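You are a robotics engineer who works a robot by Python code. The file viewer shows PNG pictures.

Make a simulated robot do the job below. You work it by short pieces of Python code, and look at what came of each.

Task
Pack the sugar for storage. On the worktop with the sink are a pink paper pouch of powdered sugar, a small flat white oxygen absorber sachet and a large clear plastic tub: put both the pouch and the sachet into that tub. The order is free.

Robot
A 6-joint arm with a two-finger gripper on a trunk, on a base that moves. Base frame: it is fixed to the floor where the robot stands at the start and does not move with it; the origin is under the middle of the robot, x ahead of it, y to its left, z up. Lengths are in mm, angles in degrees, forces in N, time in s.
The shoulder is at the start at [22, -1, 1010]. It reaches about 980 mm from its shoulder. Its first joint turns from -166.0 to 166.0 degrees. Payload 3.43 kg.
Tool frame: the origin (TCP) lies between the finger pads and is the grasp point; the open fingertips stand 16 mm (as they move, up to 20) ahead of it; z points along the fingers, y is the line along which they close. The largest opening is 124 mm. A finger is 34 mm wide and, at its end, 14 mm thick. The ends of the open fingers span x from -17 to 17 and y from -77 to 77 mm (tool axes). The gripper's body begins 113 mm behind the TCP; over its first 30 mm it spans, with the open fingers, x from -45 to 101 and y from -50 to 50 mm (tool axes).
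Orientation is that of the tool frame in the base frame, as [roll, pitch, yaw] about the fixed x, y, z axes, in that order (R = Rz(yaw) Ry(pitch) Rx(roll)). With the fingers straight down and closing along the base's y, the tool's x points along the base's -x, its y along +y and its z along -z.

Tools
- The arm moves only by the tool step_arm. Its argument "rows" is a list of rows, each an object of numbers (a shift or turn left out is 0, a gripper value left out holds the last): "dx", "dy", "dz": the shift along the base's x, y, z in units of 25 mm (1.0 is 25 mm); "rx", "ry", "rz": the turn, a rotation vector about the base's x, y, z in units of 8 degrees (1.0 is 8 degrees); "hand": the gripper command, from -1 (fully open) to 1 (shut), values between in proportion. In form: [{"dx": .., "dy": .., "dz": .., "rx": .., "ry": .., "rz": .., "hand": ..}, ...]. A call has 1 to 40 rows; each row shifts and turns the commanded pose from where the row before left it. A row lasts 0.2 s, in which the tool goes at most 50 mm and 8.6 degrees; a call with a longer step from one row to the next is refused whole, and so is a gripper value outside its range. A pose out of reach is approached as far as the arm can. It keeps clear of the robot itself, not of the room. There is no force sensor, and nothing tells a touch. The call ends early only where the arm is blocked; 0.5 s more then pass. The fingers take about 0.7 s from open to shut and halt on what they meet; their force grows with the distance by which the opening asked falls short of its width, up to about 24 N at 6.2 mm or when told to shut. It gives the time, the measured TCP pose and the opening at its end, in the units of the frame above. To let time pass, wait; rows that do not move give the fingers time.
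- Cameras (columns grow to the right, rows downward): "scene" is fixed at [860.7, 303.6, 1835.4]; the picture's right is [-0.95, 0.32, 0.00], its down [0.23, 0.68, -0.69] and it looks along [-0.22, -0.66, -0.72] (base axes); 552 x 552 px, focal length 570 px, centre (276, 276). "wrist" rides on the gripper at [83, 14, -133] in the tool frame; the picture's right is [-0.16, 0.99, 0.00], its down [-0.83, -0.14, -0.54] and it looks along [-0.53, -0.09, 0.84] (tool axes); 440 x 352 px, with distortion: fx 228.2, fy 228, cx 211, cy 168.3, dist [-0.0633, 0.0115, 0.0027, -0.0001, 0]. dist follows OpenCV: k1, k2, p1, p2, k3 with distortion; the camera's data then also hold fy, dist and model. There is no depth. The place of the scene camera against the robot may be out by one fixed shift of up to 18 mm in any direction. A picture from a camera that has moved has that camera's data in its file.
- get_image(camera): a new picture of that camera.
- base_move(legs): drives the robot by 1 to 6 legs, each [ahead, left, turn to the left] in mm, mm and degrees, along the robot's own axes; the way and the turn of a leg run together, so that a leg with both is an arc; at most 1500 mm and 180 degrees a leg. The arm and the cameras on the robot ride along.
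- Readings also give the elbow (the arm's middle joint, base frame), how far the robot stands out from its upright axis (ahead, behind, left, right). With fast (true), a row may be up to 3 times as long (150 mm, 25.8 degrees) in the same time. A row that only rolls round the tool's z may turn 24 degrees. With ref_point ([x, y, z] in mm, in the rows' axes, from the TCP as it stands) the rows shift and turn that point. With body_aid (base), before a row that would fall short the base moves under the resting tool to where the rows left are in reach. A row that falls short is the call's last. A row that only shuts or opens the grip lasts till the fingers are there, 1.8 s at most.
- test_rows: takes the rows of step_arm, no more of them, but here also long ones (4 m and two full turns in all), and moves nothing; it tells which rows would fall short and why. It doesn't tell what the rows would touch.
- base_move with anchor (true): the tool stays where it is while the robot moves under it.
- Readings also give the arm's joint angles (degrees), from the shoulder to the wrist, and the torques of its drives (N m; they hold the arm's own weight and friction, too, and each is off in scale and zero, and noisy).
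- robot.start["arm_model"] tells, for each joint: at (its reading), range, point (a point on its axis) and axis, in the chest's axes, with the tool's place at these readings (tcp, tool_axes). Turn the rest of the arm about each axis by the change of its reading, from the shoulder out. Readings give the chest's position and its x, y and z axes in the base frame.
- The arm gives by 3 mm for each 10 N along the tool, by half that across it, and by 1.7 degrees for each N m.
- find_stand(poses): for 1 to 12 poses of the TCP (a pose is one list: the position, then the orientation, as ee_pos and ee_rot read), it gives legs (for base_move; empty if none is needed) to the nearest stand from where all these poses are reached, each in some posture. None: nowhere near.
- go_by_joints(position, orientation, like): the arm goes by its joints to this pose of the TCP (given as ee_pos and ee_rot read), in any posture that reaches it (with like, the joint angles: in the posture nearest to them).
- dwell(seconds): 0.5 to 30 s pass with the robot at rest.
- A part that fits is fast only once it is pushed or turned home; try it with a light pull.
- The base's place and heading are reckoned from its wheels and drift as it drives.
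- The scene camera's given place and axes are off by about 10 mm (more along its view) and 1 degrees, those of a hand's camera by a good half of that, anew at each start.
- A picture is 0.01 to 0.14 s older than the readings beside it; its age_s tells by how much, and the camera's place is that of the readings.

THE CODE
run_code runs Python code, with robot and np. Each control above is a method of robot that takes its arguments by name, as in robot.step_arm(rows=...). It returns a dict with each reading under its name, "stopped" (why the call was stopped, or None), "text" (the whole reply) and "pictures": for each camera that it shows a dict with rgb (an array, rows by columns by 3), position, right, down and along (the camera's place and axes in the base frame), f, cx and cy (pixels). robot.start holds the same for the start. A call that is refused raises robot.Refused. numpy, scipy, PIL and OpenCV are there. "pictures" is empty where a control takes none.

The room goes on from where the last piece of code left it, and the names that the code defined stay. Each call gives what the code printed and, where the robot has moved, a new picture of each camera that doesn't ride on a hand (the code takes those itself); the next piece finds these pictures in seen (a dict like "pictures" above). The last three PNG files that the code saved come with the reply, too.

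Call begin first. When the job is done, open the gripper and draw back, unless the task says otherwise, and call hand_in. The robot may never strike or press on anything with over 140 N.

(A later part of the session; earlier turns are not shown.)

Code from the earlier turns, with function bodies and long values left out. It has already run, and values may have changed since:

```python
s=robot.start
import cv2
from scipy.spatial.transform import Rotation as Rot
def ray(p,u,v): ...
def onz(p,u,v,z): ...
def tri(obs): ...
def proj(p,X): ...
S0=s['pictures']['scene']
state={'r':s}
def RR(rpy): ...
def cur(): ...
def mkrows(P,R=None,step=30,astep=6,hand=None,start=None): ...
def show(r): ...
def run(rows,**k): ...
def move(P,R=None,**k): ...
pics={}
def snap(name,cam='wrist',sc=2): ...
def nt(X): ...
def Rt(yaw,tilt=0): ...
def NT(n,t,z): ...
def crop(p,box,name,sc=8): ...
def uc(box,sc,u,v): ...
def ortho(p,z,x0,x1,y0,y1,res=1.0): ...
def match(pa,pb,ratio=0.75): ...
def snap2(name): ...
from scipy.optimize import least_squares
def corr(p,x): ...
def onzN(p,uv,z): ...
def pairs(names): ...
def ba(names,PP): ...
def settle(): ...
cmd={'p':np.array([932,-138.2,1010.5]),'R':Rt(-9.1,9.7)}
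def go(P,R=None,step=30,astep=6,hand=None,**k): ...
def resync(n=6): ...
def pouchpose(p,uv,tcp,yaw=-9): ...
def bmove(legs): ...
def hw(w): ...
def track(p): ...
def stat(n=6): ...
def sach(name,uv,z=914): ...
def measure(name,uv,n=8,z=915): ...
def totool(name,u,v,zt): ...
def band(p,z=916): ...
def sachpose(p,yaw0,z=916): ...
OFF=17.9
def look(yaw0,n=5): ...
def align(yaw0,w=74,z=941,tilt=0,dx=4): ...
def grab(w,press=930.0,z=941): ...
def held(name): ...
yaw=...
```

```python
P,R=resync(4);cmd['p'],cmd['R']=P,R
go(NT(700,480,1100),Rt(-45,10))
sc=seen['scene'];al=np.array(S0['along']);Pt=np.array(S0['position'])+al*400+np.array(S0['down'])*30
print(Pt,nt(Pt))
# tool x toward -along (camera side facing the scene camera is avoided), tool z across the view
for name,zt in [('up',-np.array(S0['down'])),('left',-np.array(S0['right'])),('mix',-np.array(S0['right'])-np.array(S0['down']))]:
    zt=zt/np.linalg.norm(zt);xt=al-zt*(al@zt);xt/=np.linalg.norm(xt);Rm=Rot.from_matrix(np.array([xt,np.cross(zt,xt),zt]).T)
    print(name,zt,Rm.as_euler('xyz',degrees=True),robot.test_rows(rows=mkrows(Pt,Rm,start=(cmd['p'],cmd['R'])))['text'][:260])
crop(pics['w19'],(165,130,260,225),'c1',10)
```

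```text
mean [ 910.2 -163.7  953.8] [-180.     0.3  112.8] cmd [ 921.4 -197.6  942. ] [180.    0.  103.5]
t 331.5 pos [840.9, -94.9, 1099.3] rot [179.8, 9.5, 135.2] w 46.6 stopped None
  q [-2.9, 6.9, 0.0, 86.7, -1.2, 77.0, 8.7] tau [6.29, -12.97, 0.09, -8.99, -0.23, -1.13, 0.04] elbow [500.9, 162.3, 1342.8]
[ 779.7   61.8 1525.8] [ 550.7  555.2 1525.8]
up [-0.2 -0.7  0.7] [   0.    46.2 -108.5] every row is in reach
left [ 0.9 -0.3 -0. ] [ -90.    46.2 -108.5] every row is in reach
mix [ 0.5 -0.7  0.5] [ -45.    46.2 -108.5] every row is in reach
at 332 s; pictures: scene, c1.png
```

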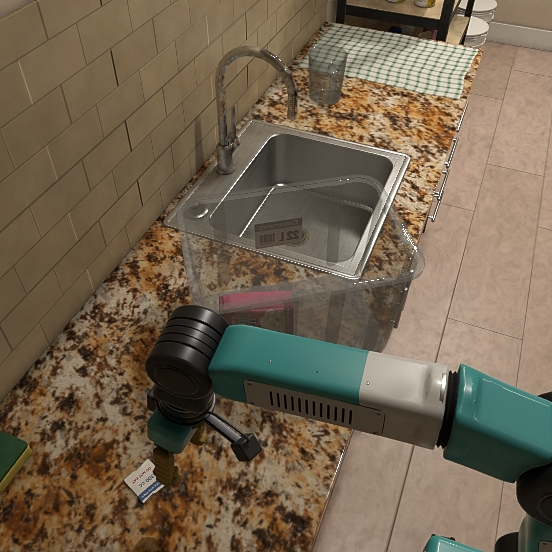

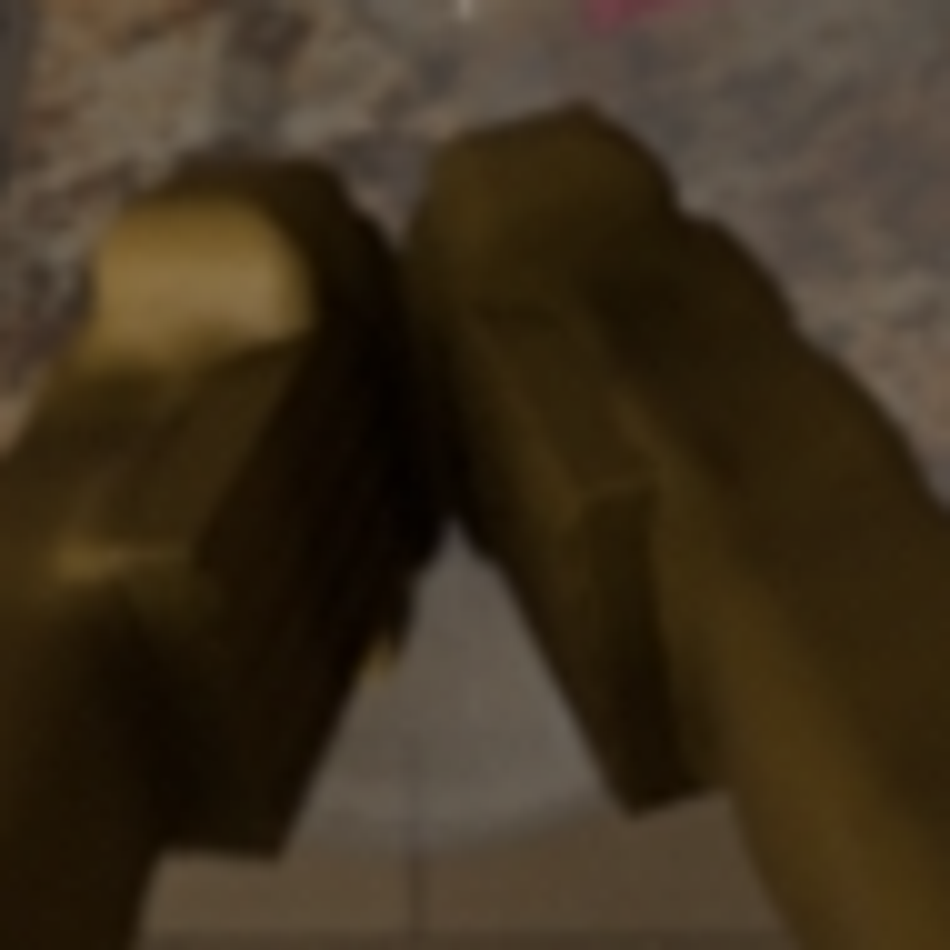

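```python
Rm=RR([-90,46.2,-108.5])
go(NT(600,520,1300),Rt(-35,35))
r=go(Pt,Rm,hand=hw(50));settle();p=snap('s52','scene');uv=proj(p,cmd['p'])[0];print(uv)
crop(p,(int(uv[0])-90,int(uv[1])-70,int(uv[0])+50,int(uv[1])+70),'c1',7)
```

```text
t 333.8 pos [791.5, -0.9, 1302.2] rot [-180.0, 35.2, 144.9] w 46.6 stopped None
  q [-12.0, -20.4, 0.0, 89.0, -4.6, 76.5, 7.6] tau [1.18, -1.3, 0.28, -3.94, -0.12, -0.32, 0.04] elbow [363.7, 237.7, 1339.1]
t 338.6 pos [779.0, 60.2, 1526.7] rot [-90.2, 46.2, -108.7] w 49.8 stopped None
  q [-4.5, -40.3, 0.0, 98.4, 29.1, 35.7, -68.2] tau [-1.08, 1.4, 0.26, -8.56, -0.2, -3.07, 0.18] elbow [283.6, 321.6, 1293.5]
[275.9 318.6]
at 339 s; pictures: scene, s52.png, c1.png
```

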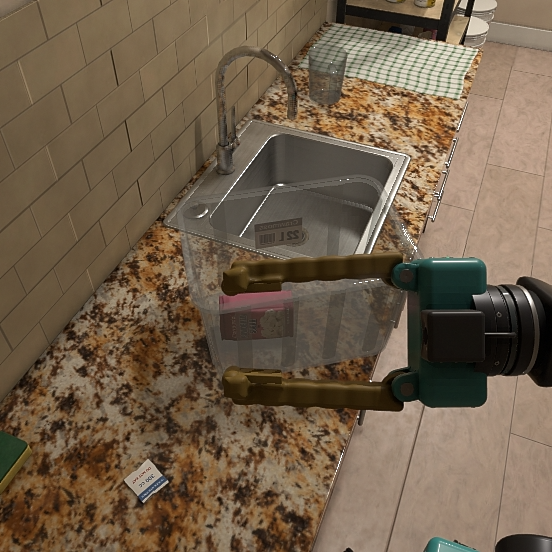

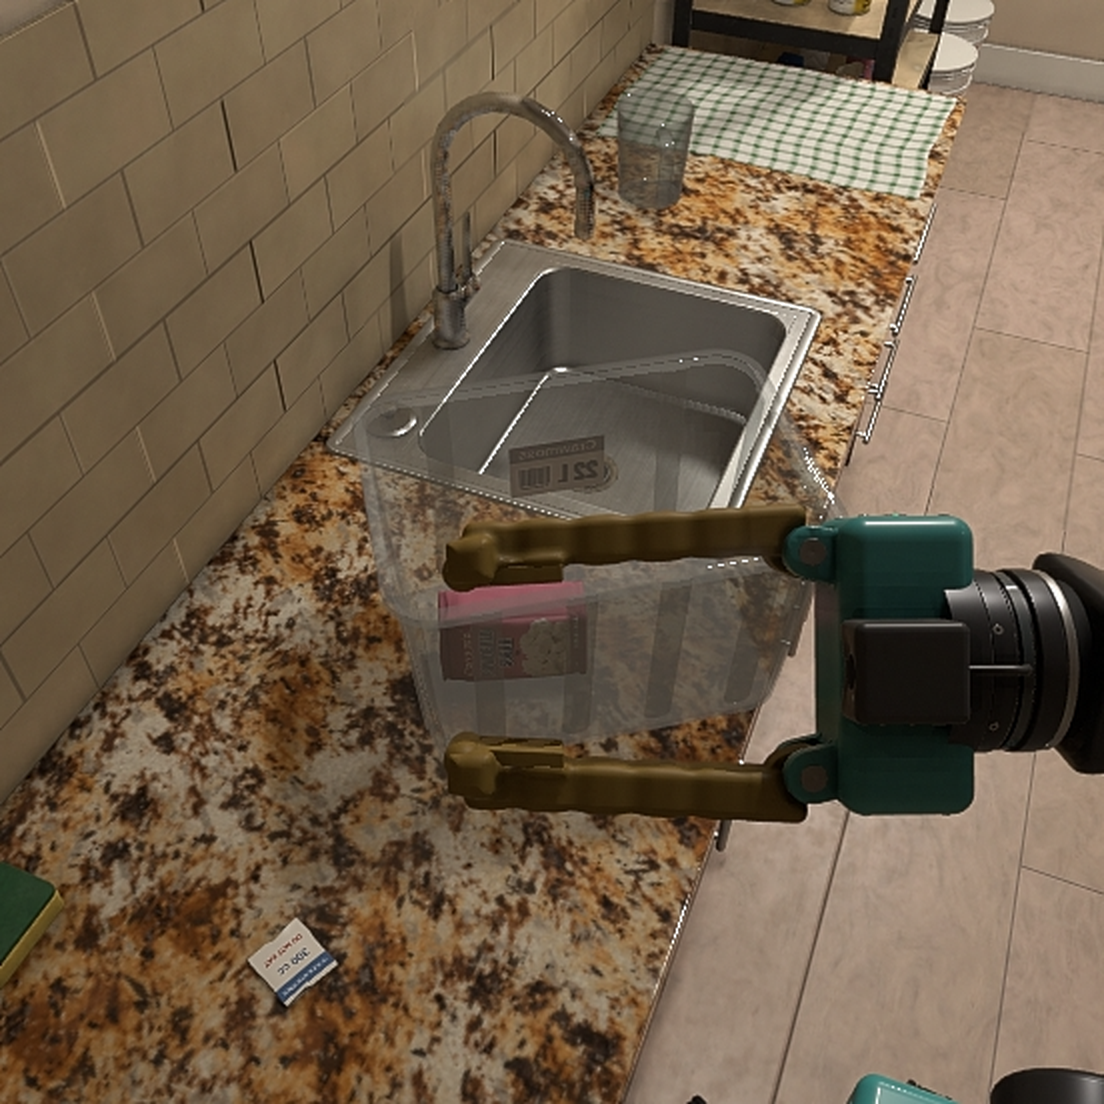

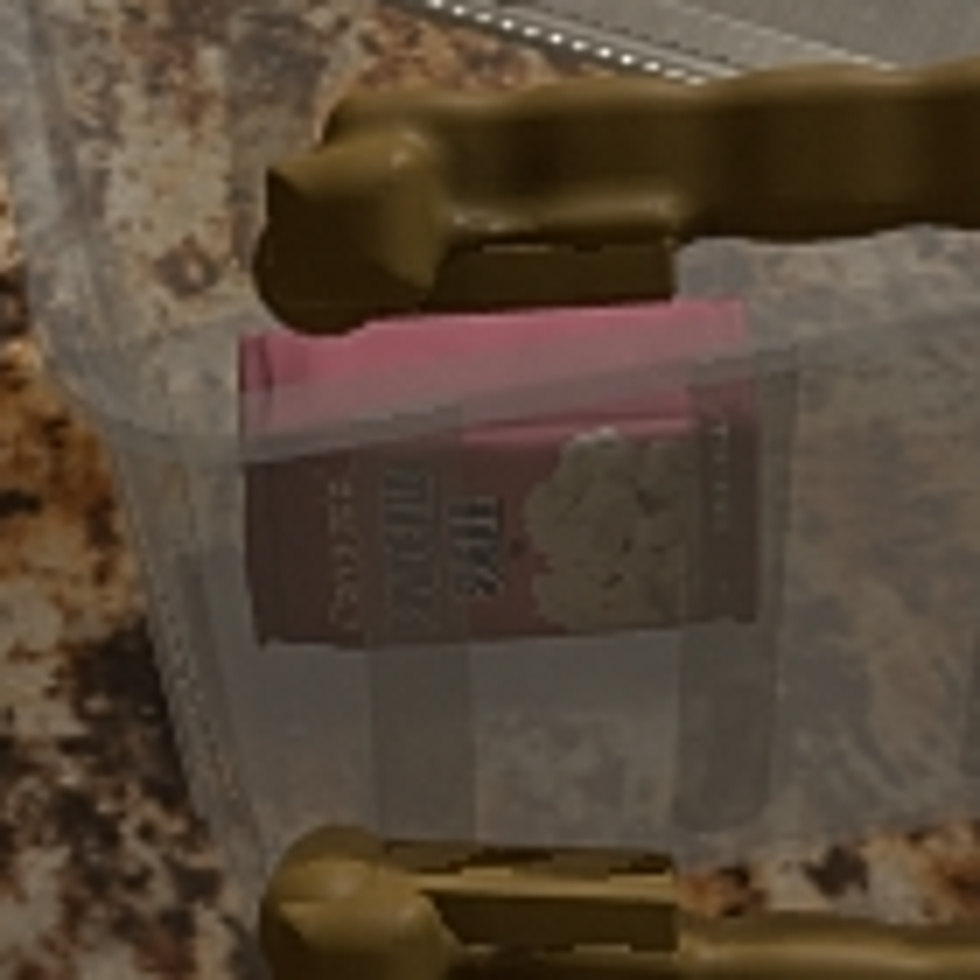

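```python
go(NT(600,520,1300),Rt(-35,35));go(NT(720,480,1080),Rt(-55,5))
go([903,-161,965],Rt(-65,0),step=20,hand=hw(74))
yaw=align(-65)
d=928.5-941
r=run([{'dz':d*0.7/25,'hand':hw(64)},{'dz':d*0.3/25},{'dz':-0.001,'hand':hw(47.5)},{'dz':0.001},{'dz':0.001},{'dz':5/25},{'dz':4/25}])
snap('w53')
r=run([{'dz':8/25},{'dz':10/25}]);snap2('w54');held('w54')
```

```text
t 342.7 pos [793.3, -2.9, 1299.2] rot [-179.9, 34.9, 145.1] w 49.8 stopped None
  q [-11.6, -19.8, 0.0, 88.7, -4.4, 76.4, 7.0] tau [-0.56, -5.4, 0.08, -10.8, 0.13, -1.61, 0.08] elbow [369.0, 243.4, 1340.5]
t 345.0 pos [858.4, -106.4, 1083.3] rot [-180.0, 4.8, 125.3] w 49.8 stopped None
  q [-3.3, 14.6, 0.0, 79.4, -1.5, 81.5, 19.1] tau [2.66, -6.38, 0.02, -4.7, -0.11, -0.7, 0.1] elbow [535.8, 133.3, 1327.6]
t 347.8 pos [899.8, -166.8, 964.5] rot [-179.9, 0.2, 114.7] w 73.9 stopped None
  q [-0.2, 32.1, 0.0, 70.8, -0.1, 76.8, 26.1] tau [-2.78, -20.58, 0.28, -8.89, 0.1, 0.41, -0.01] elbow [603.6, 73.8, 1274.7]
sachet [ 902.3 -166.6  -64.7   52.6   11.7] moved [  2.9   6.2 -19.9]
sachet [ 903.5 -168.3  -65.    52.5   10.4] moved [ 3.4 -3.5 -5.9]
t 357.5 pos [904.6, -164.7, 936.2] rot [179.9, -0.1, 115.1] w 46.9 stopped None
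  q [-1.0, 33.9, 0.0, 72.8, 0.1, 73.3, 26.5] tau [-4.22, -19.74, 0.22, -7.87, 0.32, -0.03, 0.01] elbow [608.2, 68.1, 1269.0]
t 358.9 pos [909.8, -162.4, 953.2] rot [-180.0, 0.0, 115.5] w 46.9 stopped None
  q [-1.0, 33.3, 0.0, 71.1, 0.1, 75.5, 26.5] tau [-1.28, -23.37, 0.23, -10.22, 0.12, -0.04, 0.04] elbow [608.1, 69.8, 1271.1]
band length 49.137245178222656 pose [ 912.6 -169.1] -66.14937973022461
at 359 s; pictures: scene, w53.png, w54.png
```

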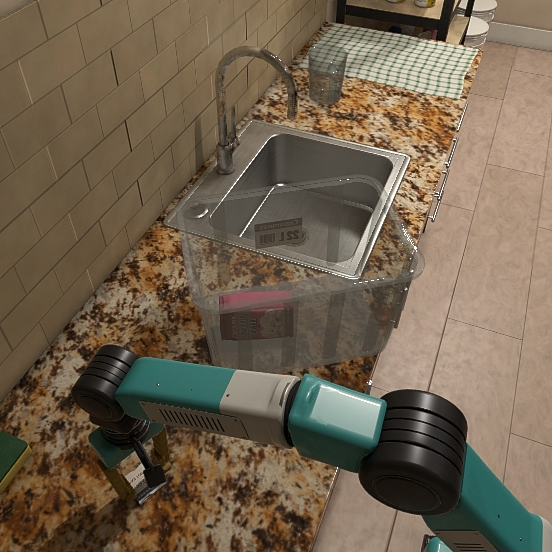

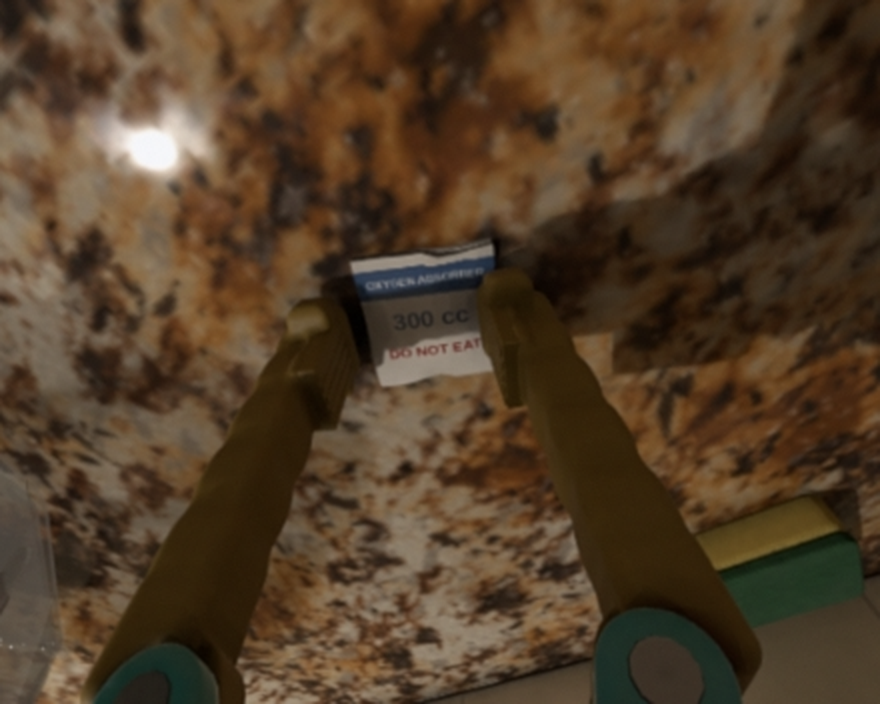

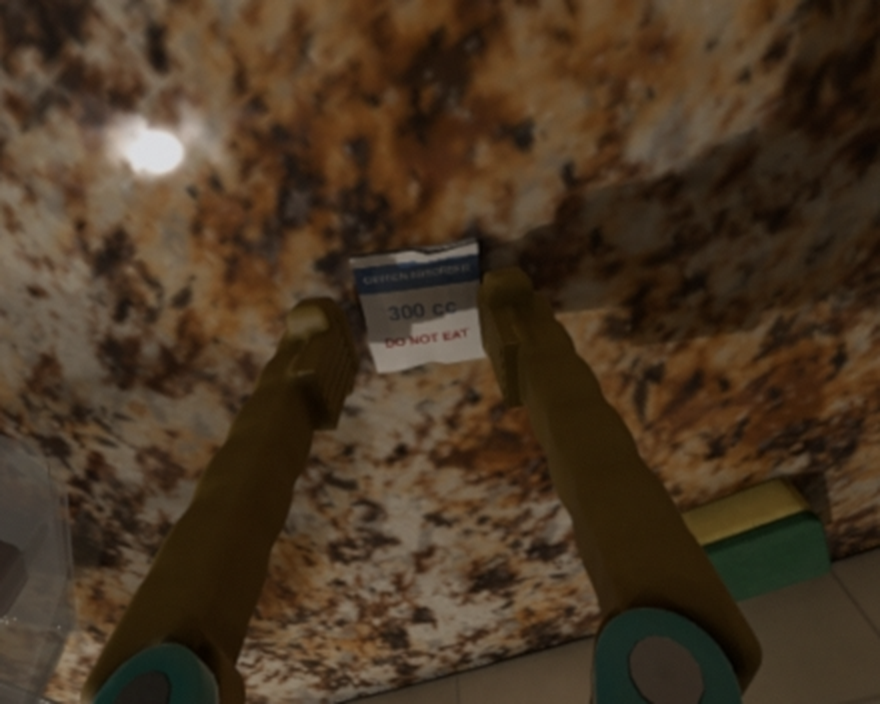

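```python
def U(a): return np.array([np.cos(np.radians(a)),np.sin(np.radians(a)),0])
r=run([{'dz':0.3,'hand':hw(74)}])
o,P,R=look(-66,5);cmd['p'],cmd['R']=P,R;print(o)
ya=o[2]+42.9;S=np.array([o[0],o[1],0])
Rp=Rt(ya-4,15);P0=S+U(ya)*50+Rt(ya,0).apply([4,3.8,0])
go(P0+[0,0,955],Rp,step=10,astep=6,hand=hw(36));snap2('w55')
go(P0+[0,0,935.5],step=6)
go(cmd['p']-U(ya-6)*60,Rt(ya-10,15),step=5);snap2('w56')
```

```text
t 362.6 pos [908.6, -170.4, 962.6] rot [179.8, -0.3, 114.8] w 73.9 stopped None
  q [-0.7, 33.7, 0.0, 69.2, 0.3, 77.2, 26.4] tau [1.95, -11.0, 0.03, -6.07, -0.1, -0.39, 0.03] elbow [608.4, 66.2, 1271.6]
[ 909.1 -168.2  -66.9   50.6   10.7]
t 368.1 pos [957.5, -182.9, 952.4] rot [-180.0, 15.0, 152.4] w 36.0 stopped None
  q [-1.4, 30.5, 0.0, 76.7, 3.2, 57.9, -11.8] tau [8.66, -16.94, -0.03, -7.18, -0.1, -0.6, 0.03] elbow [602.9, 78.0, 1281.2]
t 370.0 pos [957.3, -182.7, 935.9] rot [180.0, 15.1, 152.6] w 36.0 stopped None
  q [-1.4, 30.8, 0.0, 79.3, 3.2, 55.1, -11.7] tau [1.56, -17.34, -0.02, -8.88, 0.0, -1.26, 0.02] elbow [605.6, 77.7, 1282.6]
t 373.0 pos [899.0, -149.2, 938.4] rot [179.9, 15.0, 145.7] w 36.0 stopped None
  q [-1.8, 21.0, 0.0, 93.9, 1.1, 50.3, -4.0] tau [1.85, -11.04, -0.03, -10.1, 0.09, -2.07, -0.07] elbow [557.1, 110.0, 1313.9]
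at 374 s; pictures: scene, w55.png, w56.png
```

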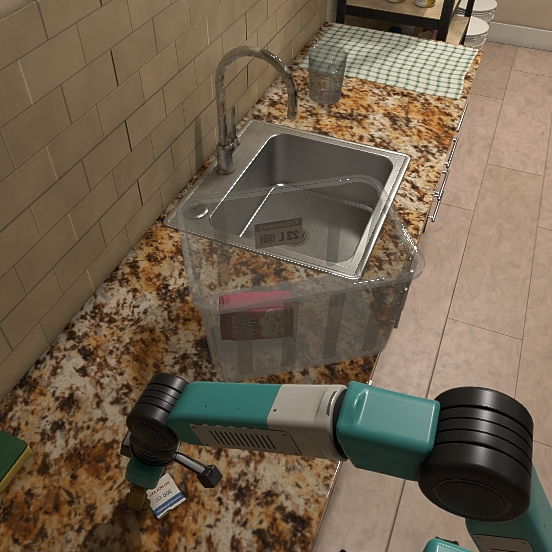

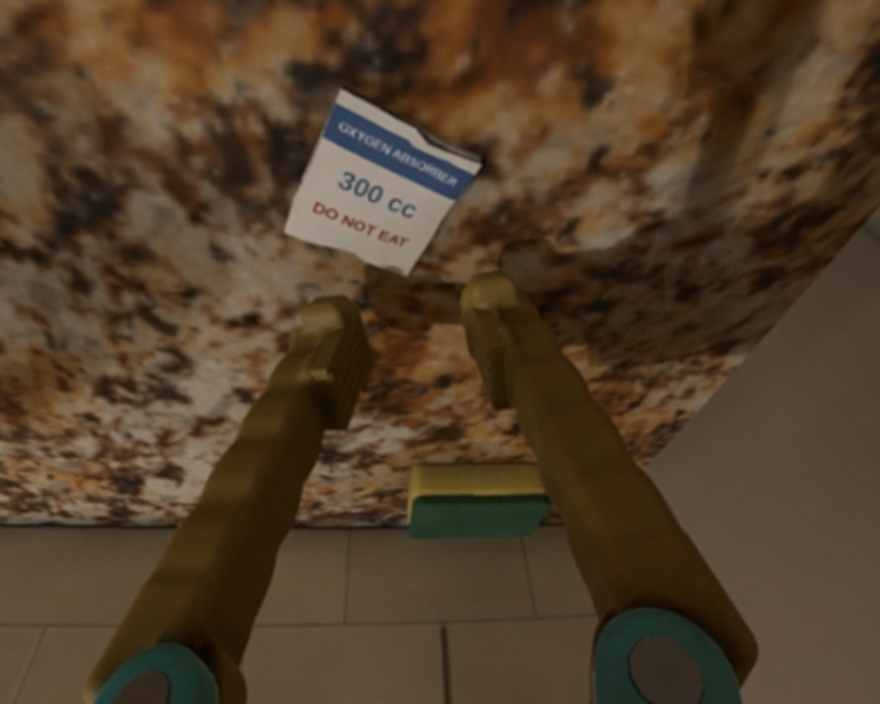

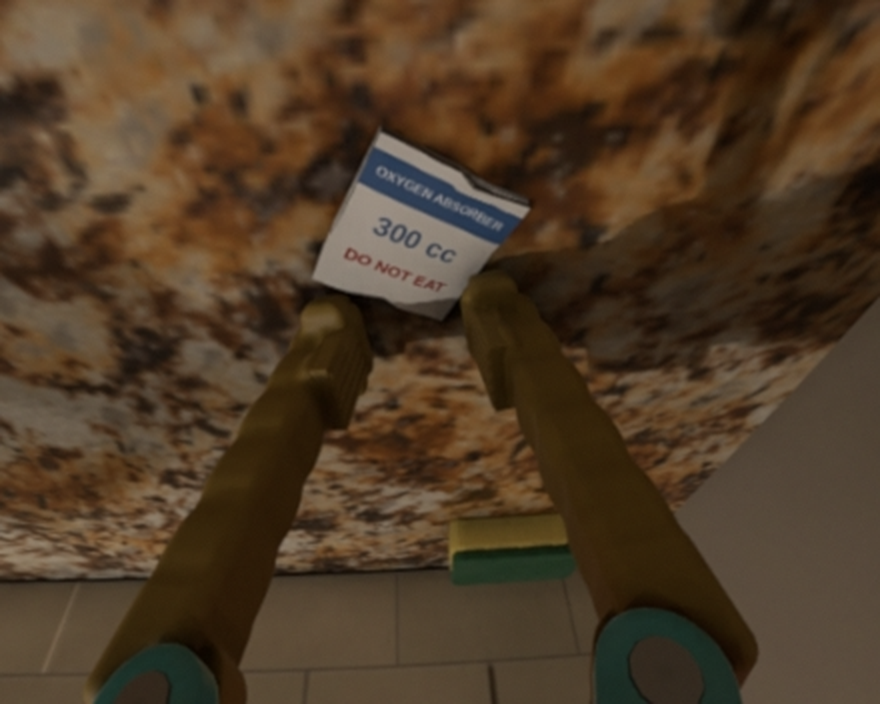

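```python
ya=-41.6;Rp=Rt(ya,15)
go(cmd['p']-U(ya)*75+U(ya+90)*3,Rp,step=6,hand=hw(40));snap2('w57');print(sachpose(pics['w57'],-80))
go(cmd['p']-U(ya)*65,Rp,step=6);snap2('w58');c=sachpose(pics['w58'],-80);print(c,nt(np.r_[c[0],0]))
```

```text
t 376.8 pos [848.0, -102.3, 934.3] rot [-179.9, 15.3, 138.4] w 39.9 stopped None
  q [-2.8, 9.1, 0.0, 109.8, -1.9, 45.8, 6.2] tau [-2.81, -16.16, 0.11, -9.01, 0.26, 0.4, -0.03] elbow [513.7, 152.6, 1337.5]
(array([822.8, -86.9]), -108.537353515625, 53.1850700378418, 12.411020278930664)
t 380.4 pos [797.8, -57.1, 931.5] rot [179.9, 15.0, 138.5] w 39.9 stopped None
  q [-3.5, -1.0, 0.0, 121.7, -2.0, 44.4, 7.0] tau [0.22, -18.97, 0.15, -14.07, 0.0, -0.68, 0.03] elbow [467.2, 189.2, 1347.3]
(array([776.5, -39.5]), -108.67365264892578, 52.6205940246582, 12.509581565856934) [614.3 476.3   0. ]
at 381 s; pictures: scene, w57.png, w58.png
```

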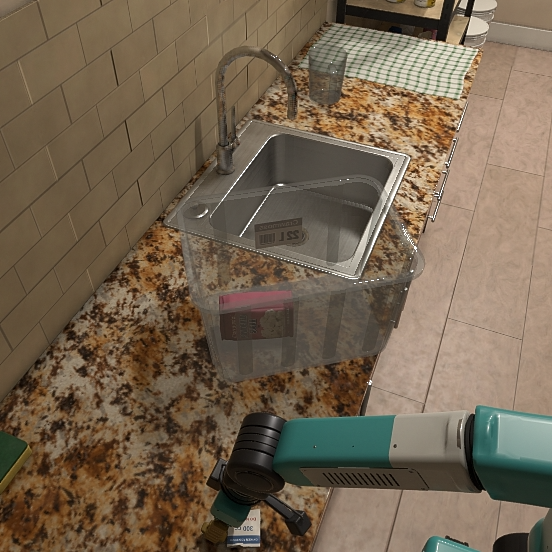

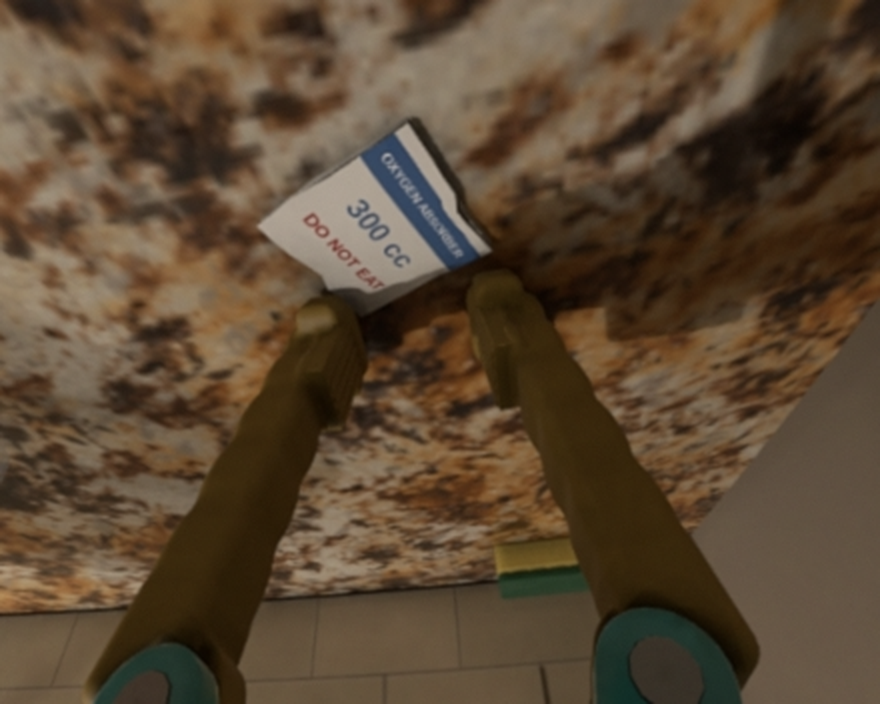

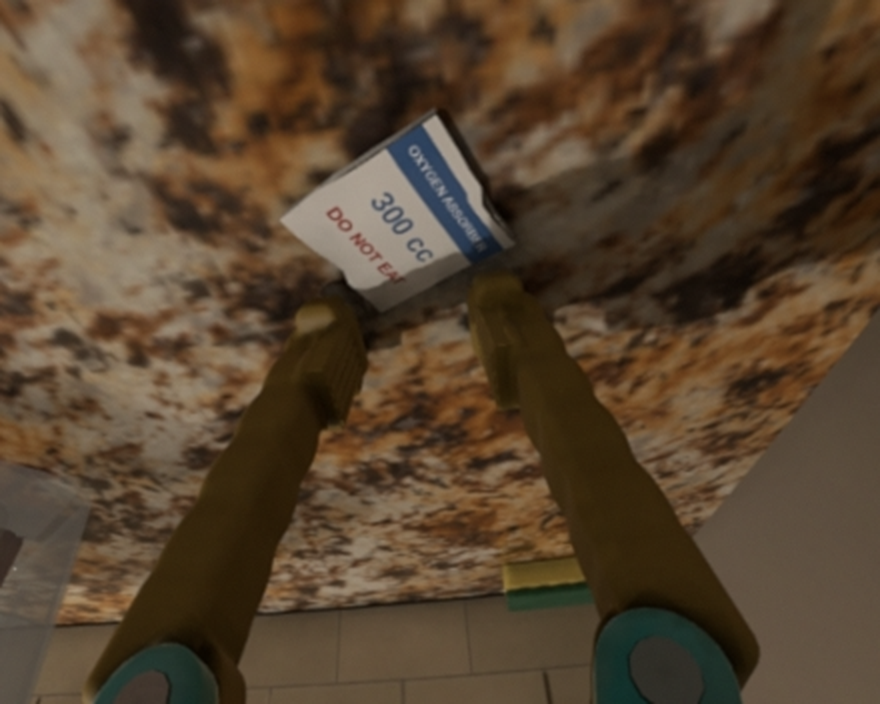

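```python
go(cmd['p']+U(ya)*8+[0,0,12],step=6)
go(NT(560,470,1150),Rt(-41.6,5));go(NT(500,470,1260),Rt(-41.6,8))
bmove([[-60,0,0],[0,-390,0]]);print(nt(np.r_[state['r']['robot x, y, heading'][:2],0]),nt(cmd['p']))
go(NT(480,250,1250),Rt(-30,5));snap2('w59')
go(NT(590,470,1100),Rt(-41.6,0));snap2('w60')
```

```text
t 382.0 pos [804.1, -66.5, 948.2] rot [179.9, 15.2, 138.4] w 39.9 stopped None
  q [-3.5, -0.3, 0.0, 118.9, -2.0, 46.4, 6.9] tau [-1.56, -4.18, -0.01, -2.09, 0.14, 0.12, 0.03] elbow [464.3, 186.3, 1349.6]
t 384.2 pos [734.5, -13.6, 1152.6] rot [179.8, 5.3, 138.8] w 39.9 stopped None
  q [-3.9, -12.3, 0.0, 98.7, -0.4, 88.2, 6.2] tau [1.37, -1.5, 0.2, -0.52, -0.18, 0.42, 0.04] elbow [407.5, 221.2, 1348.0]
t 386.2 pos [684.1, 34.2, 1262.2] rot [179.8, 8.1, 138.9] w 39.9 stopped None
  q [-3.6, -18.9, 0.0, 87.3, -0.5, 103.7, 5.3] tau [1.63, 0.31, 0.11, -1.68, -0.36, -0.43, 0.08] elbow [381.0, 251.5, 1340.1]
t 396.2 pos [398.2, -229.8, 1259.8] rot [179.8, 8.1, 138.4] w 39.9 stopped None
  q [-4.3, -18.8, 0.0, 87.4, -0.9, 103.3, 6.4] tau [-0.16, -6.49, 0.42, -9.6, 0.21, -0.49, 0.02] elbow [94.5, -7.8, 1343.5]
[136.1, -42.6, -39.4]
mean [ 398.5 -229.2 1259.9] [179.9   8.3 138.2] cmd [ 685.7   30.3 1260. ] [180.    8.  138.4]
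[128.9  65.6   0. ] [ 451.6   86.1 1259.9]
t 401.1 pos [530.4, -123.4, 1250.6] rot [-179.8, 5.1, 150.0] w 39.9 stopped None
  q [-29.8, -4.3, 0.0, 75.4, -2.0, 104.2, 20.0] tau [0.49, -2.38, 0.18, -1.38, -0.08, 0.51, 0.05] elbow [165.8, -54.3, 1349.0]
t 405.0 pos [754.3, -27.2, 1101.0] rot [-179.9, 0.0, 138.2] w 39.9 stopped None
  q [-41.7, 38.2, 0.0, 41.2, 0.0, 100.8, 44.0] tau [5.02, -7.65, 0.07, -2.99, -0.19, 0.04, 0.01] elbow [386.8, -44.0, 1253.3]
at 406 s; pictures: scene, w59.png, w60.png
```

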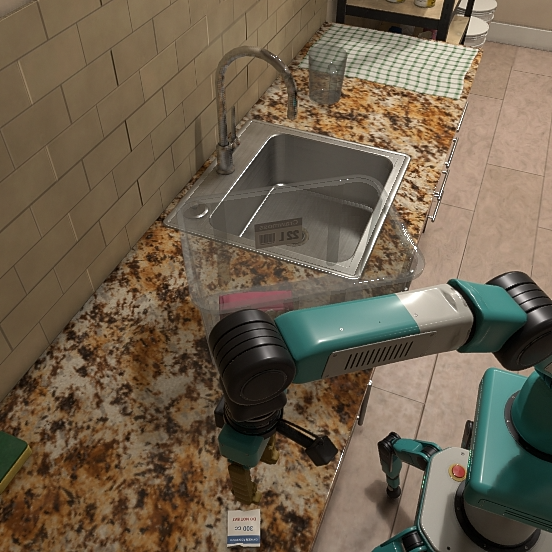

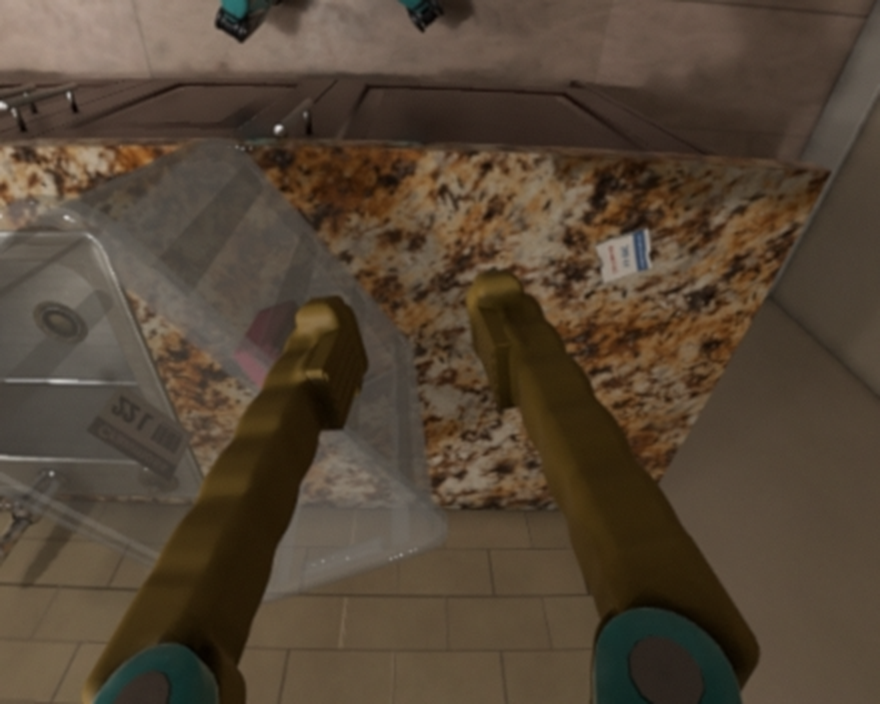

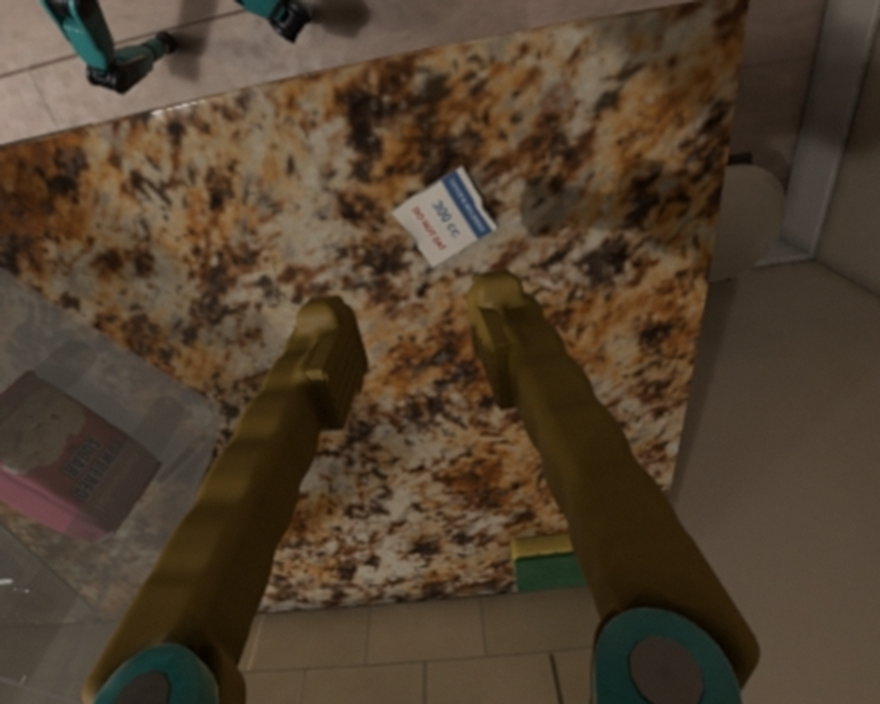

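```python
W=pics['w60']
E=onzN(W,np.array([(5,146),(200,100),(400,55),(690,3)])/2-.25,912);print(E,[nt(e) for e in E])
d=E[-1]-E[0];ea=np.degrees(np.arctan2(d[1],d[0]));print('edge dir',ea)
o,P,R=look(-108,5);print(o,nt(np.r_[o[:2],0]));cmd['p'],cmd['R']=P,R
def Rh(yaw,side):
    z=U(yaw);x=U(yaw+90)*side;return Rot.from_matrix(np.array([x,np.cross(z,x),z]).T)
for side in (1,-1):
    a=mkrows(NT(420,420,1050),Rt(-41.6,45),start=(P,R));b=mkrows(NT(470,400,914),Rh(ea-90,side),start=(NT(420,420,1050),Rt(-41.6,45)))
    print(side,len(a+b),robot.test_rows(rows=a+b)['text'])
crop(seen['scene'],(200,400,400,552),'c1',5)
```

```text
[[ 504.8 -181.2  912. ]
 [ 604.2  -71.2  912. ]
 [ 691.    27.9  912. ]
 [ 806.   158.6  912. ]] [array([500.8, 191.8, 912. ]), array([504.4, 340. , 912. ]), array([505.6, 471.7, 912. ]), array([507.6, 645.7, 912. ])]
edge dir 48.44100999877535
[ 534.1  -92.6 -110.2   54.1   21.7] [465.3 278.    0. ]
1 25 would fall short: row 16, 17, 18, 19, 20, 21, 22, 23, 24, 25 (row 16: joint 6 at its end (1 is at the shoulder); short by 6.0 mm and 3.0 degrees; another posture of the arm reaches the last pose; with body_aid the robot looks for a place from which the rows are in reach)
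-1 25 would fall short: row 14, 15, 16, 17, 18, 19, 20, 21, 22, 23, 24, 25 (row 14: the arm would meet the robot's body; short by 8.0 mm and 6.0 degrees; another posture of the arm reaches the last pose; with body_aid the robot looks for a place from which the rows are in reach)
at 408 s; pictures: scene, c1.png
```

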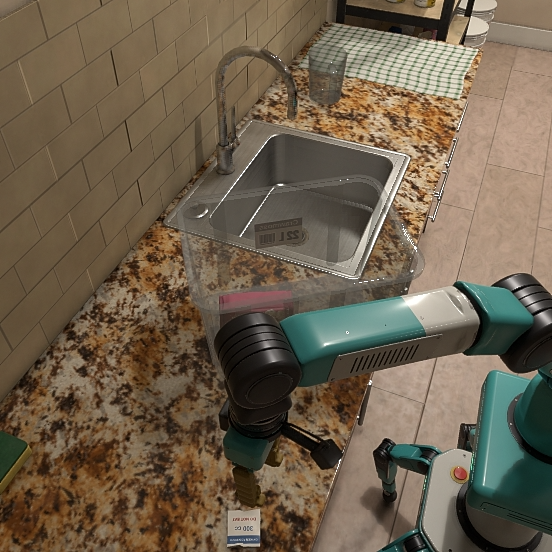

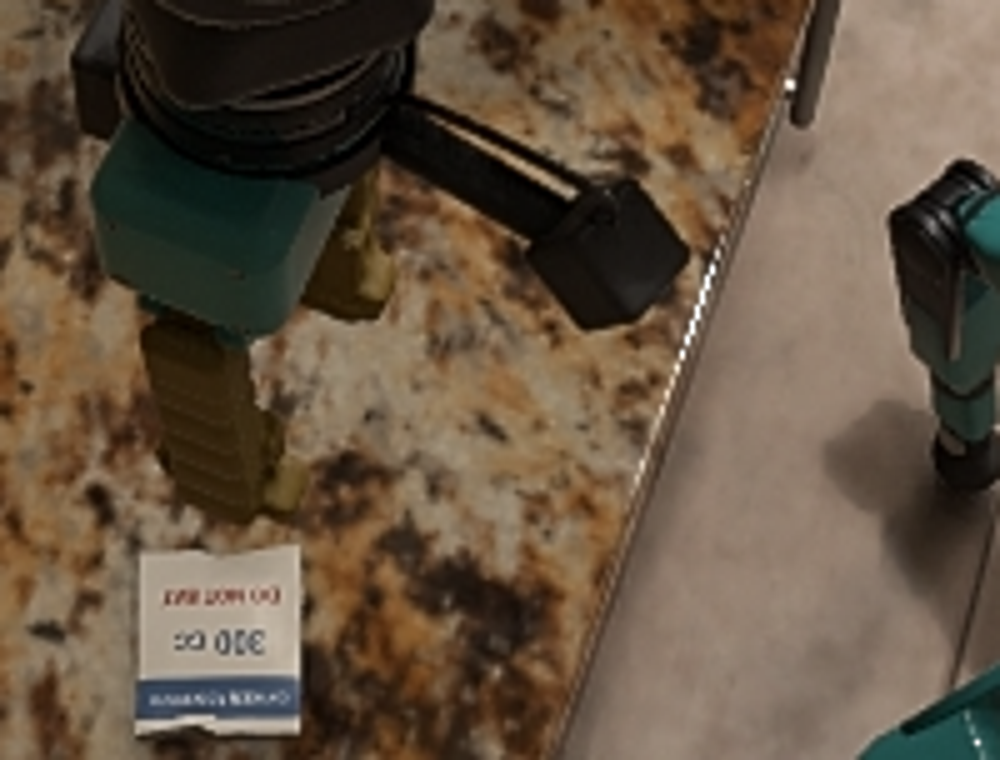

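```python
def band(p,z=916):
    im=cv2.GaussianBlur(p['rgb'].astype(np.float32),(0,0),0.8)
    f=(im[...,2]-im[...,0])/(im.sum(2)+30);g=(im[...,2]-im[...,1])/(im.sum(2)+30)
    m=((f>0.035)&(g>0.02)).astype(np.uint8);m=cv2.morphologyEx(m,cv2.MORPH_CLOSE,np.ones((7,7),np.uint8))
    m[290:]=0
    n,l,st,ce=cv2.connectedComponentsWithStats(m)
    i=1+np.argmax(st[1:,4]);vv,uu=np.nonzero(l==i)
    P=onzN(p,np.c_[uu,vv].astype(float),z)[:,:2]
    (cx,cy),(a,b),ang=cv2.minAreaRect(P.astype(np.float32))
    if a<b: a,b,ang=b,a,ang+90
    return np.array([cx,cy]),a,b,ang
c=sachpose(pics['w60'],-108);print(c,nt(np.r_[c[0],0]))
AM=s['arm_model'];q0=np.array(AM['at']);AP=np.array(AM['point']);AA=np.array(AM['axis']);RG=np.array(AM['range']);J=[0,1,3,4,5,6]
def fk(q):
    R=np.eye(3);t=np.zeros(3);pts=[]
    for j in J:
        pts.append(R@AP[j]+t)
        Rj=Rot.from_rotvec(AA[j]/np.linalg.norm(AA[j])*(q[j]-q0[j]),degrees=True).as_matrix()
        t=t+R@(AP[j]-Rj@AP[j]);R=R@Rj
    return R@np.array(AM['tcp'])+t,R@np.array(AM['tool_axes']).T,pts
r=state['r'];Cp=np.array(r['chest position']);CA=np.array(r['chest axes']).T
p_,R_,_=fk(np.array(r['joint angles']));print(CA@p_+Cp,r['ee_pos'])
def ik(P,R,qi,Cp=Cp,CA=CA):
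    Pc=CA.T@(P-Cp);Rc=CA.T@R.as_matrix()
    def f(x):
        q=np.zeros(7);q[J]=x;p,Rq,_=fk(q)
        return np.r_[p-Pc,Rot.from_matrix(Rq@Rc.T).as_rotvec(degrees=True)*5]
    o=least_squares(f,np.array(qi)[J]);q=np.zeros(7);q[J]=o.x
    return q,np.abs(o.fun).max()
def path(wps,q,n=8,**k):
    for (Pa,Ra),(Pb,Rb) in zip(wps[:-1],wps[1:]):
        for i in range(1,n+1):
            f=i/n;R=Rot.from_rotvec((Rb*Ra.inv()).as_rotvec()*f)*Ra
            q,e=ik(Pa+(Pb-Pa)*f,R,q,**k)
            if i%2==0: print(q,round(e,1),'wrist',nt(CA@fk(q)[2][4]+Cp))
        print('-')
    return q
qn=np.array(r['joint angles'])
for side in (1,-1):
    print('side',side);path([(P,R),(NT(420,420,1050),Rt(-41.6,45)),(NT(470,400,914),Rh(-41.6,side))],qn)
```

```text
(array([777.6, -33.6]), -109.1702880859375, 49.8577766418457, 11.299161911010742) [611.3 481.5   0. ]
[ 752.1  -27.3 1098.6] [752.6, -25.7, 1100.1]
side 1
[-47.2  19.7   0.   71.7  -8.6  81.5  50.1] 0.0 wrist [ 497.7  459.5 1342.8]
[-54.7   7.8   0.   91.3 -20.   69.5  62. ] 0.0 wrist [ 406.1  447.4 1315.4]
[-63.9  -0.6   0.  106.4 -34.4  63.7  78.8] 0.0 wrist [ 318.3  435.2 1278.8]
[-74.6  -5.2   0.  118.3 -49.4  64.8  98.1] 0.0 wrist [ 236.2  422.9 1233.8]
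-
[-75.8  -6.7   0.  131.2 -68.5  56.1 138.3] 0.0 wrist [ 219.9  386.9 1163. ]
[-77.4   0.3   0.  139.3 -90.1  60.1 184.4] 0.0 wrist [ 207.4  371.2 1080.1]
[ -78.4   15.3    0.   139.7 -100.7   73.8  224.4] 0.0 wrist [203.1 377.6 993.9]
[-78.1  32.4   0.  132.6 -99.4  87.4 255.2] 0.0 wrist [210.1 404.1 914. ]
-
side -1
[-47.2  19.7   0.   71.7  -8.6  81.5  50.1] 0.0 wrist [ 497.7  459.5 1342.8]
[-54.7   7.8   0.   91.3 -20.   69.5  62. ] 0.0 wrist [ 406.1  447.4 1315.4]
[-63.9  -0.6   0.  106.4 -34.4  63.7  78.8] 0.0 wrist [ 318.3  435.2 1278.8]
[-74.6  -5.2   0.  118.3 -49.4  64.8  98.1] 0.0 wrist [ 236.2  422.9 1233.8]
-
[-77.7   3.3   0.  120.4 -60.9  70.5  91.3] 0.0 wrist [ 220.9  449.7 1163. ]
[-79.6  12.3   0.  124.1 -72.9  75.4  85.7] 0.0 wrist [ 208.7  456.2 1080.1]
[-80.   22.    0.  128.4 -85.6  80.7  80.6] 0.0 wrist [204.1 440.3 993.9]
[-78.1  32.4   0.  132.6 -99.4  87.4  75.2] 0.0 wrist [210.1 404.  914. ]
-
at 408 s; pictures: none, as the robot has not moved
```

```python
def rows_wp(wps,**k):
    out=[]
    for a,b in zip(wps[:-1],wps[1:]): out+=mkrows(b[0],b[1],start=a,step=45,astep=8)
    return out
st=(cmd['p'],cmd['R'])
for dn,dt in ((0,0),(0,50),(60,0),(60,50),(100,80),(150,80)):
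    t=400+dt
    for mid in [(NT(560+dn,t+20,1100),Rh(-41.6,-1)),(NT(520+dn,t+60,1050),Rt(-41.6,45))]:
        rows=rows_wp([st,mid,(NT(440+dn,t,1000),Rh(-41.6,-1)),(NT(440+dn,t,914),Rh(-41.6,-1)),(NT(490+dn,t,914),Rh(-41.6,-1))])
        print(dn,dt,len(rows),robot.test_rows(rows=rows)['text'][:150])
```

```text
0 0 23 would fall short: row 18, 19 (row 18: the arm would meet the robot's body; short by 39.0 mm and 0.0 degrees; another posture of the arm reaches the la
0 0 23 would fall short: row 12, 13, 14, 15, 16, 17, 18, 19 (row 12: the arm would meet the robot's body; short by 4.0 mm and 4.0 degrees; another posture of
0 50 23 every row is in reach
0 50 23 every row is in reach
60 0 23 every row is in reach
60 0 23 every row is in reach
60 50 23 every row is in reach
60 50 23 every row is in reach
100 80 23 every row is in reach
100 80 23 every row is in reach
150 80 23 every row is in reach
150 80 23 every row is in reach
at 408 s; pictures: scene
```

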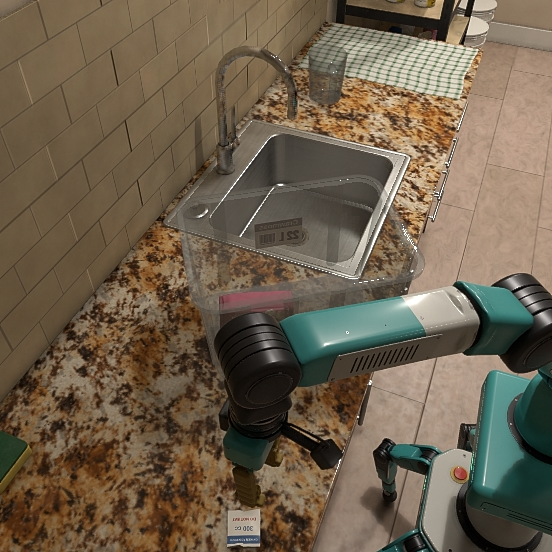

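```python
bmove([[-30,-50,0]]);print(nt(np.r_[state['r']['robot x, y, heading'][:2],0]),nt(cmd['p']))
go(NT(630,490,1000),Rt(-19,15),hand=hw(14))
o,P,R=look(-109,5);print(o,nt(np.r_[o[:2],0]),P,cmd['p']);snap('w61')
```

```text
t 411.7 pos [696.1, -50.3, 1100.3] rot [-179.8, -0.1, 138.7] w 39.9 stopped None
  q [-41.3, 37.2, 0.0, 43.0, 0.0, 100.1, 43.7] tau [-1.19, -21.84, -0.06, -8.65, 0.19, -0.72, 0.0] elbow [329.9, -65.9, 1254.5]
[76.6, -62.9, -38.8]
mean [ 697.7  -52.6 1099. ] [-179.9   -0.1  138.6] cmd [ 755.3  -28.4 1100.4] [-179.9   -0.1  138.4]
[101.7   5.8   0. ] [ 563.1  415.  1099. ]
t 416.8 pos [794.1, -35.8, 1001.5] rot [-179.9, 14.9, 161.0] w 13.9 stopped None
  q [-44.5, 41.9, 0.0, 51.3, -6.4, 73.2, 25.5] tau [3.1, -14.14, 0.14, -5.92, -0.2, 0.35, -0.03] elbow [347.7, -51.4, 1236.2]
[ 783.8  -34.1 -108.3   51.4   12. ] [616.4 485.2   0. ] [ 795.9  -40.7 1000.8] [ 797.3  -39.4 1000. ]
at 419 s; pictures: scene, w61.png
```

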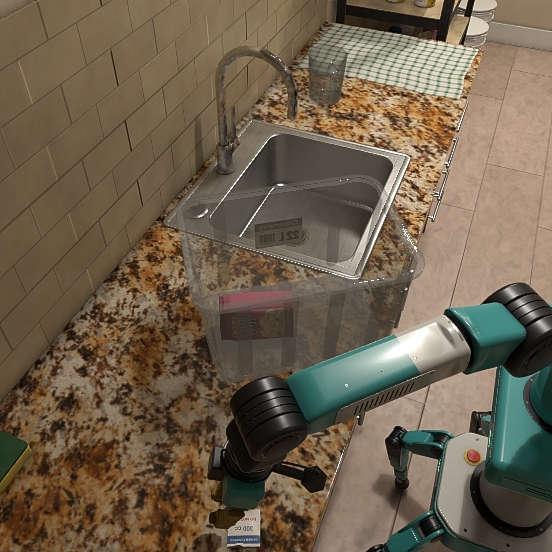

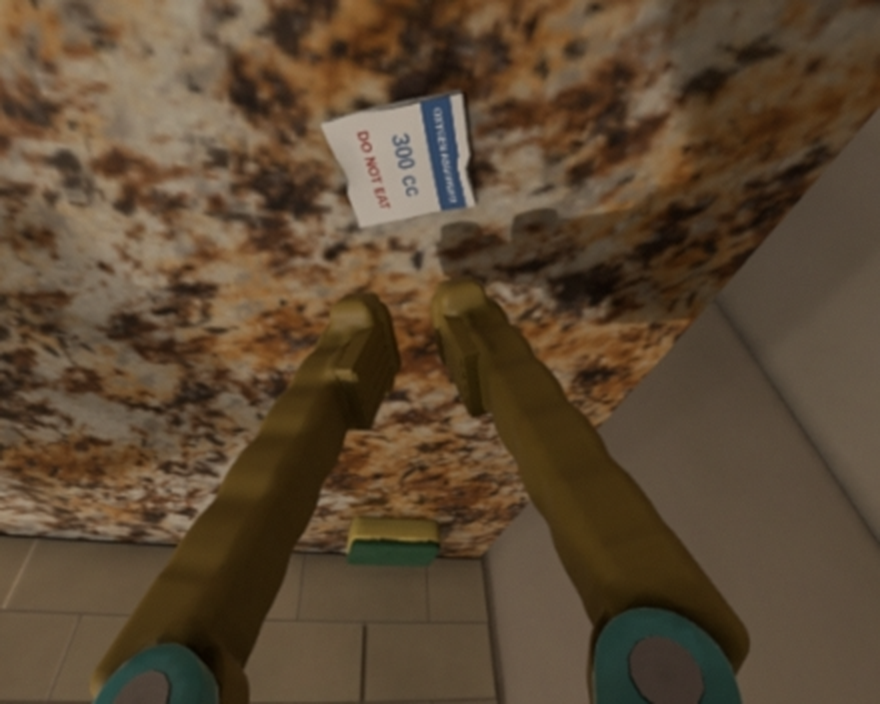

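```python
def tcp_for(c,ya,back,z): return np.array([c[0],c[1],0])+U(ya)*back+Rt(ya,0).apply([4,3.8,0])+[0,0,z]
c=o[:2].copy();ya=o[2]+90
go(tcp_for(c,ya,53,955),Rt(ya,15),step=15);go(tcp_for(c,ya,53,936),step=6)
wps=[(cmd['p'],cmd['R']),(tcp_for(c,ya,40,936),Rt(ya,15))]
for i in range(10):
    ya+=2.0;c=c-U(ya)[:2]*6;wps.append((tcp_for(c,ya,40,936),Rt(ya,15)))
rows=[]
for a,b in zip(wps[:-1],wps[1:]): rows+=mkrows(b[0],b[1],start=a,step=7,astep=8)
r=run(rows);cmd['p'],cmd['R']=wps[-1] if not r['stopped'] else cur()
snap2('w62');o=sachpose(pics['w62'],-90);print(o,nt(np.r_[o[0],0]),c)
```

```text
t 421.1 pos [831.5, -49.5, 956.4] rot [-179.6, 15.0, 161.7] w 13.9 stopped None
  q [-43.4, 53.0, 0.0, 39.2, -6.3, 74.3, 23.5] tau [-2.02, -20.98, 0.02, -8.47, 0.08, -0.04, 0.02] elbow [389.9, -54.2, 1183.0]
t 422.5 pos [831.5, -49.3, 934.4] rot [-179.7, 14.7, 161.2] w 13.9 stopped None
  q [-43.5, 53.6, 0.0, 41.2, -6.3, 71.8, 24.3] tau [0.16, -28.75, 0.22, -10.79, -0.09, -0.95, 0.02] elbow [382.4, -56.7, 1181.0]
t 425.4 pos [761.1, -17.9, 935.4] rot [-179.9, 14.7, -178.4] w 13.9 stopped None
  q [-44.3, 35.2, 0.0, 72.3, -1.1, 57.8, 4.0] tau [-4.57, -19.92, -0.04, -10.15, 0.25, -1.37, 0.01] elbow [319.3, -51.0, 1263.3]
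(array([789.9, -38.1]), -96.92373657226562, 17.285852432250977, 1.763291597366333) [623.6 486.1   0. ] [724.6 -26.5]
at 426 s; pictures: scene, w62.png
```

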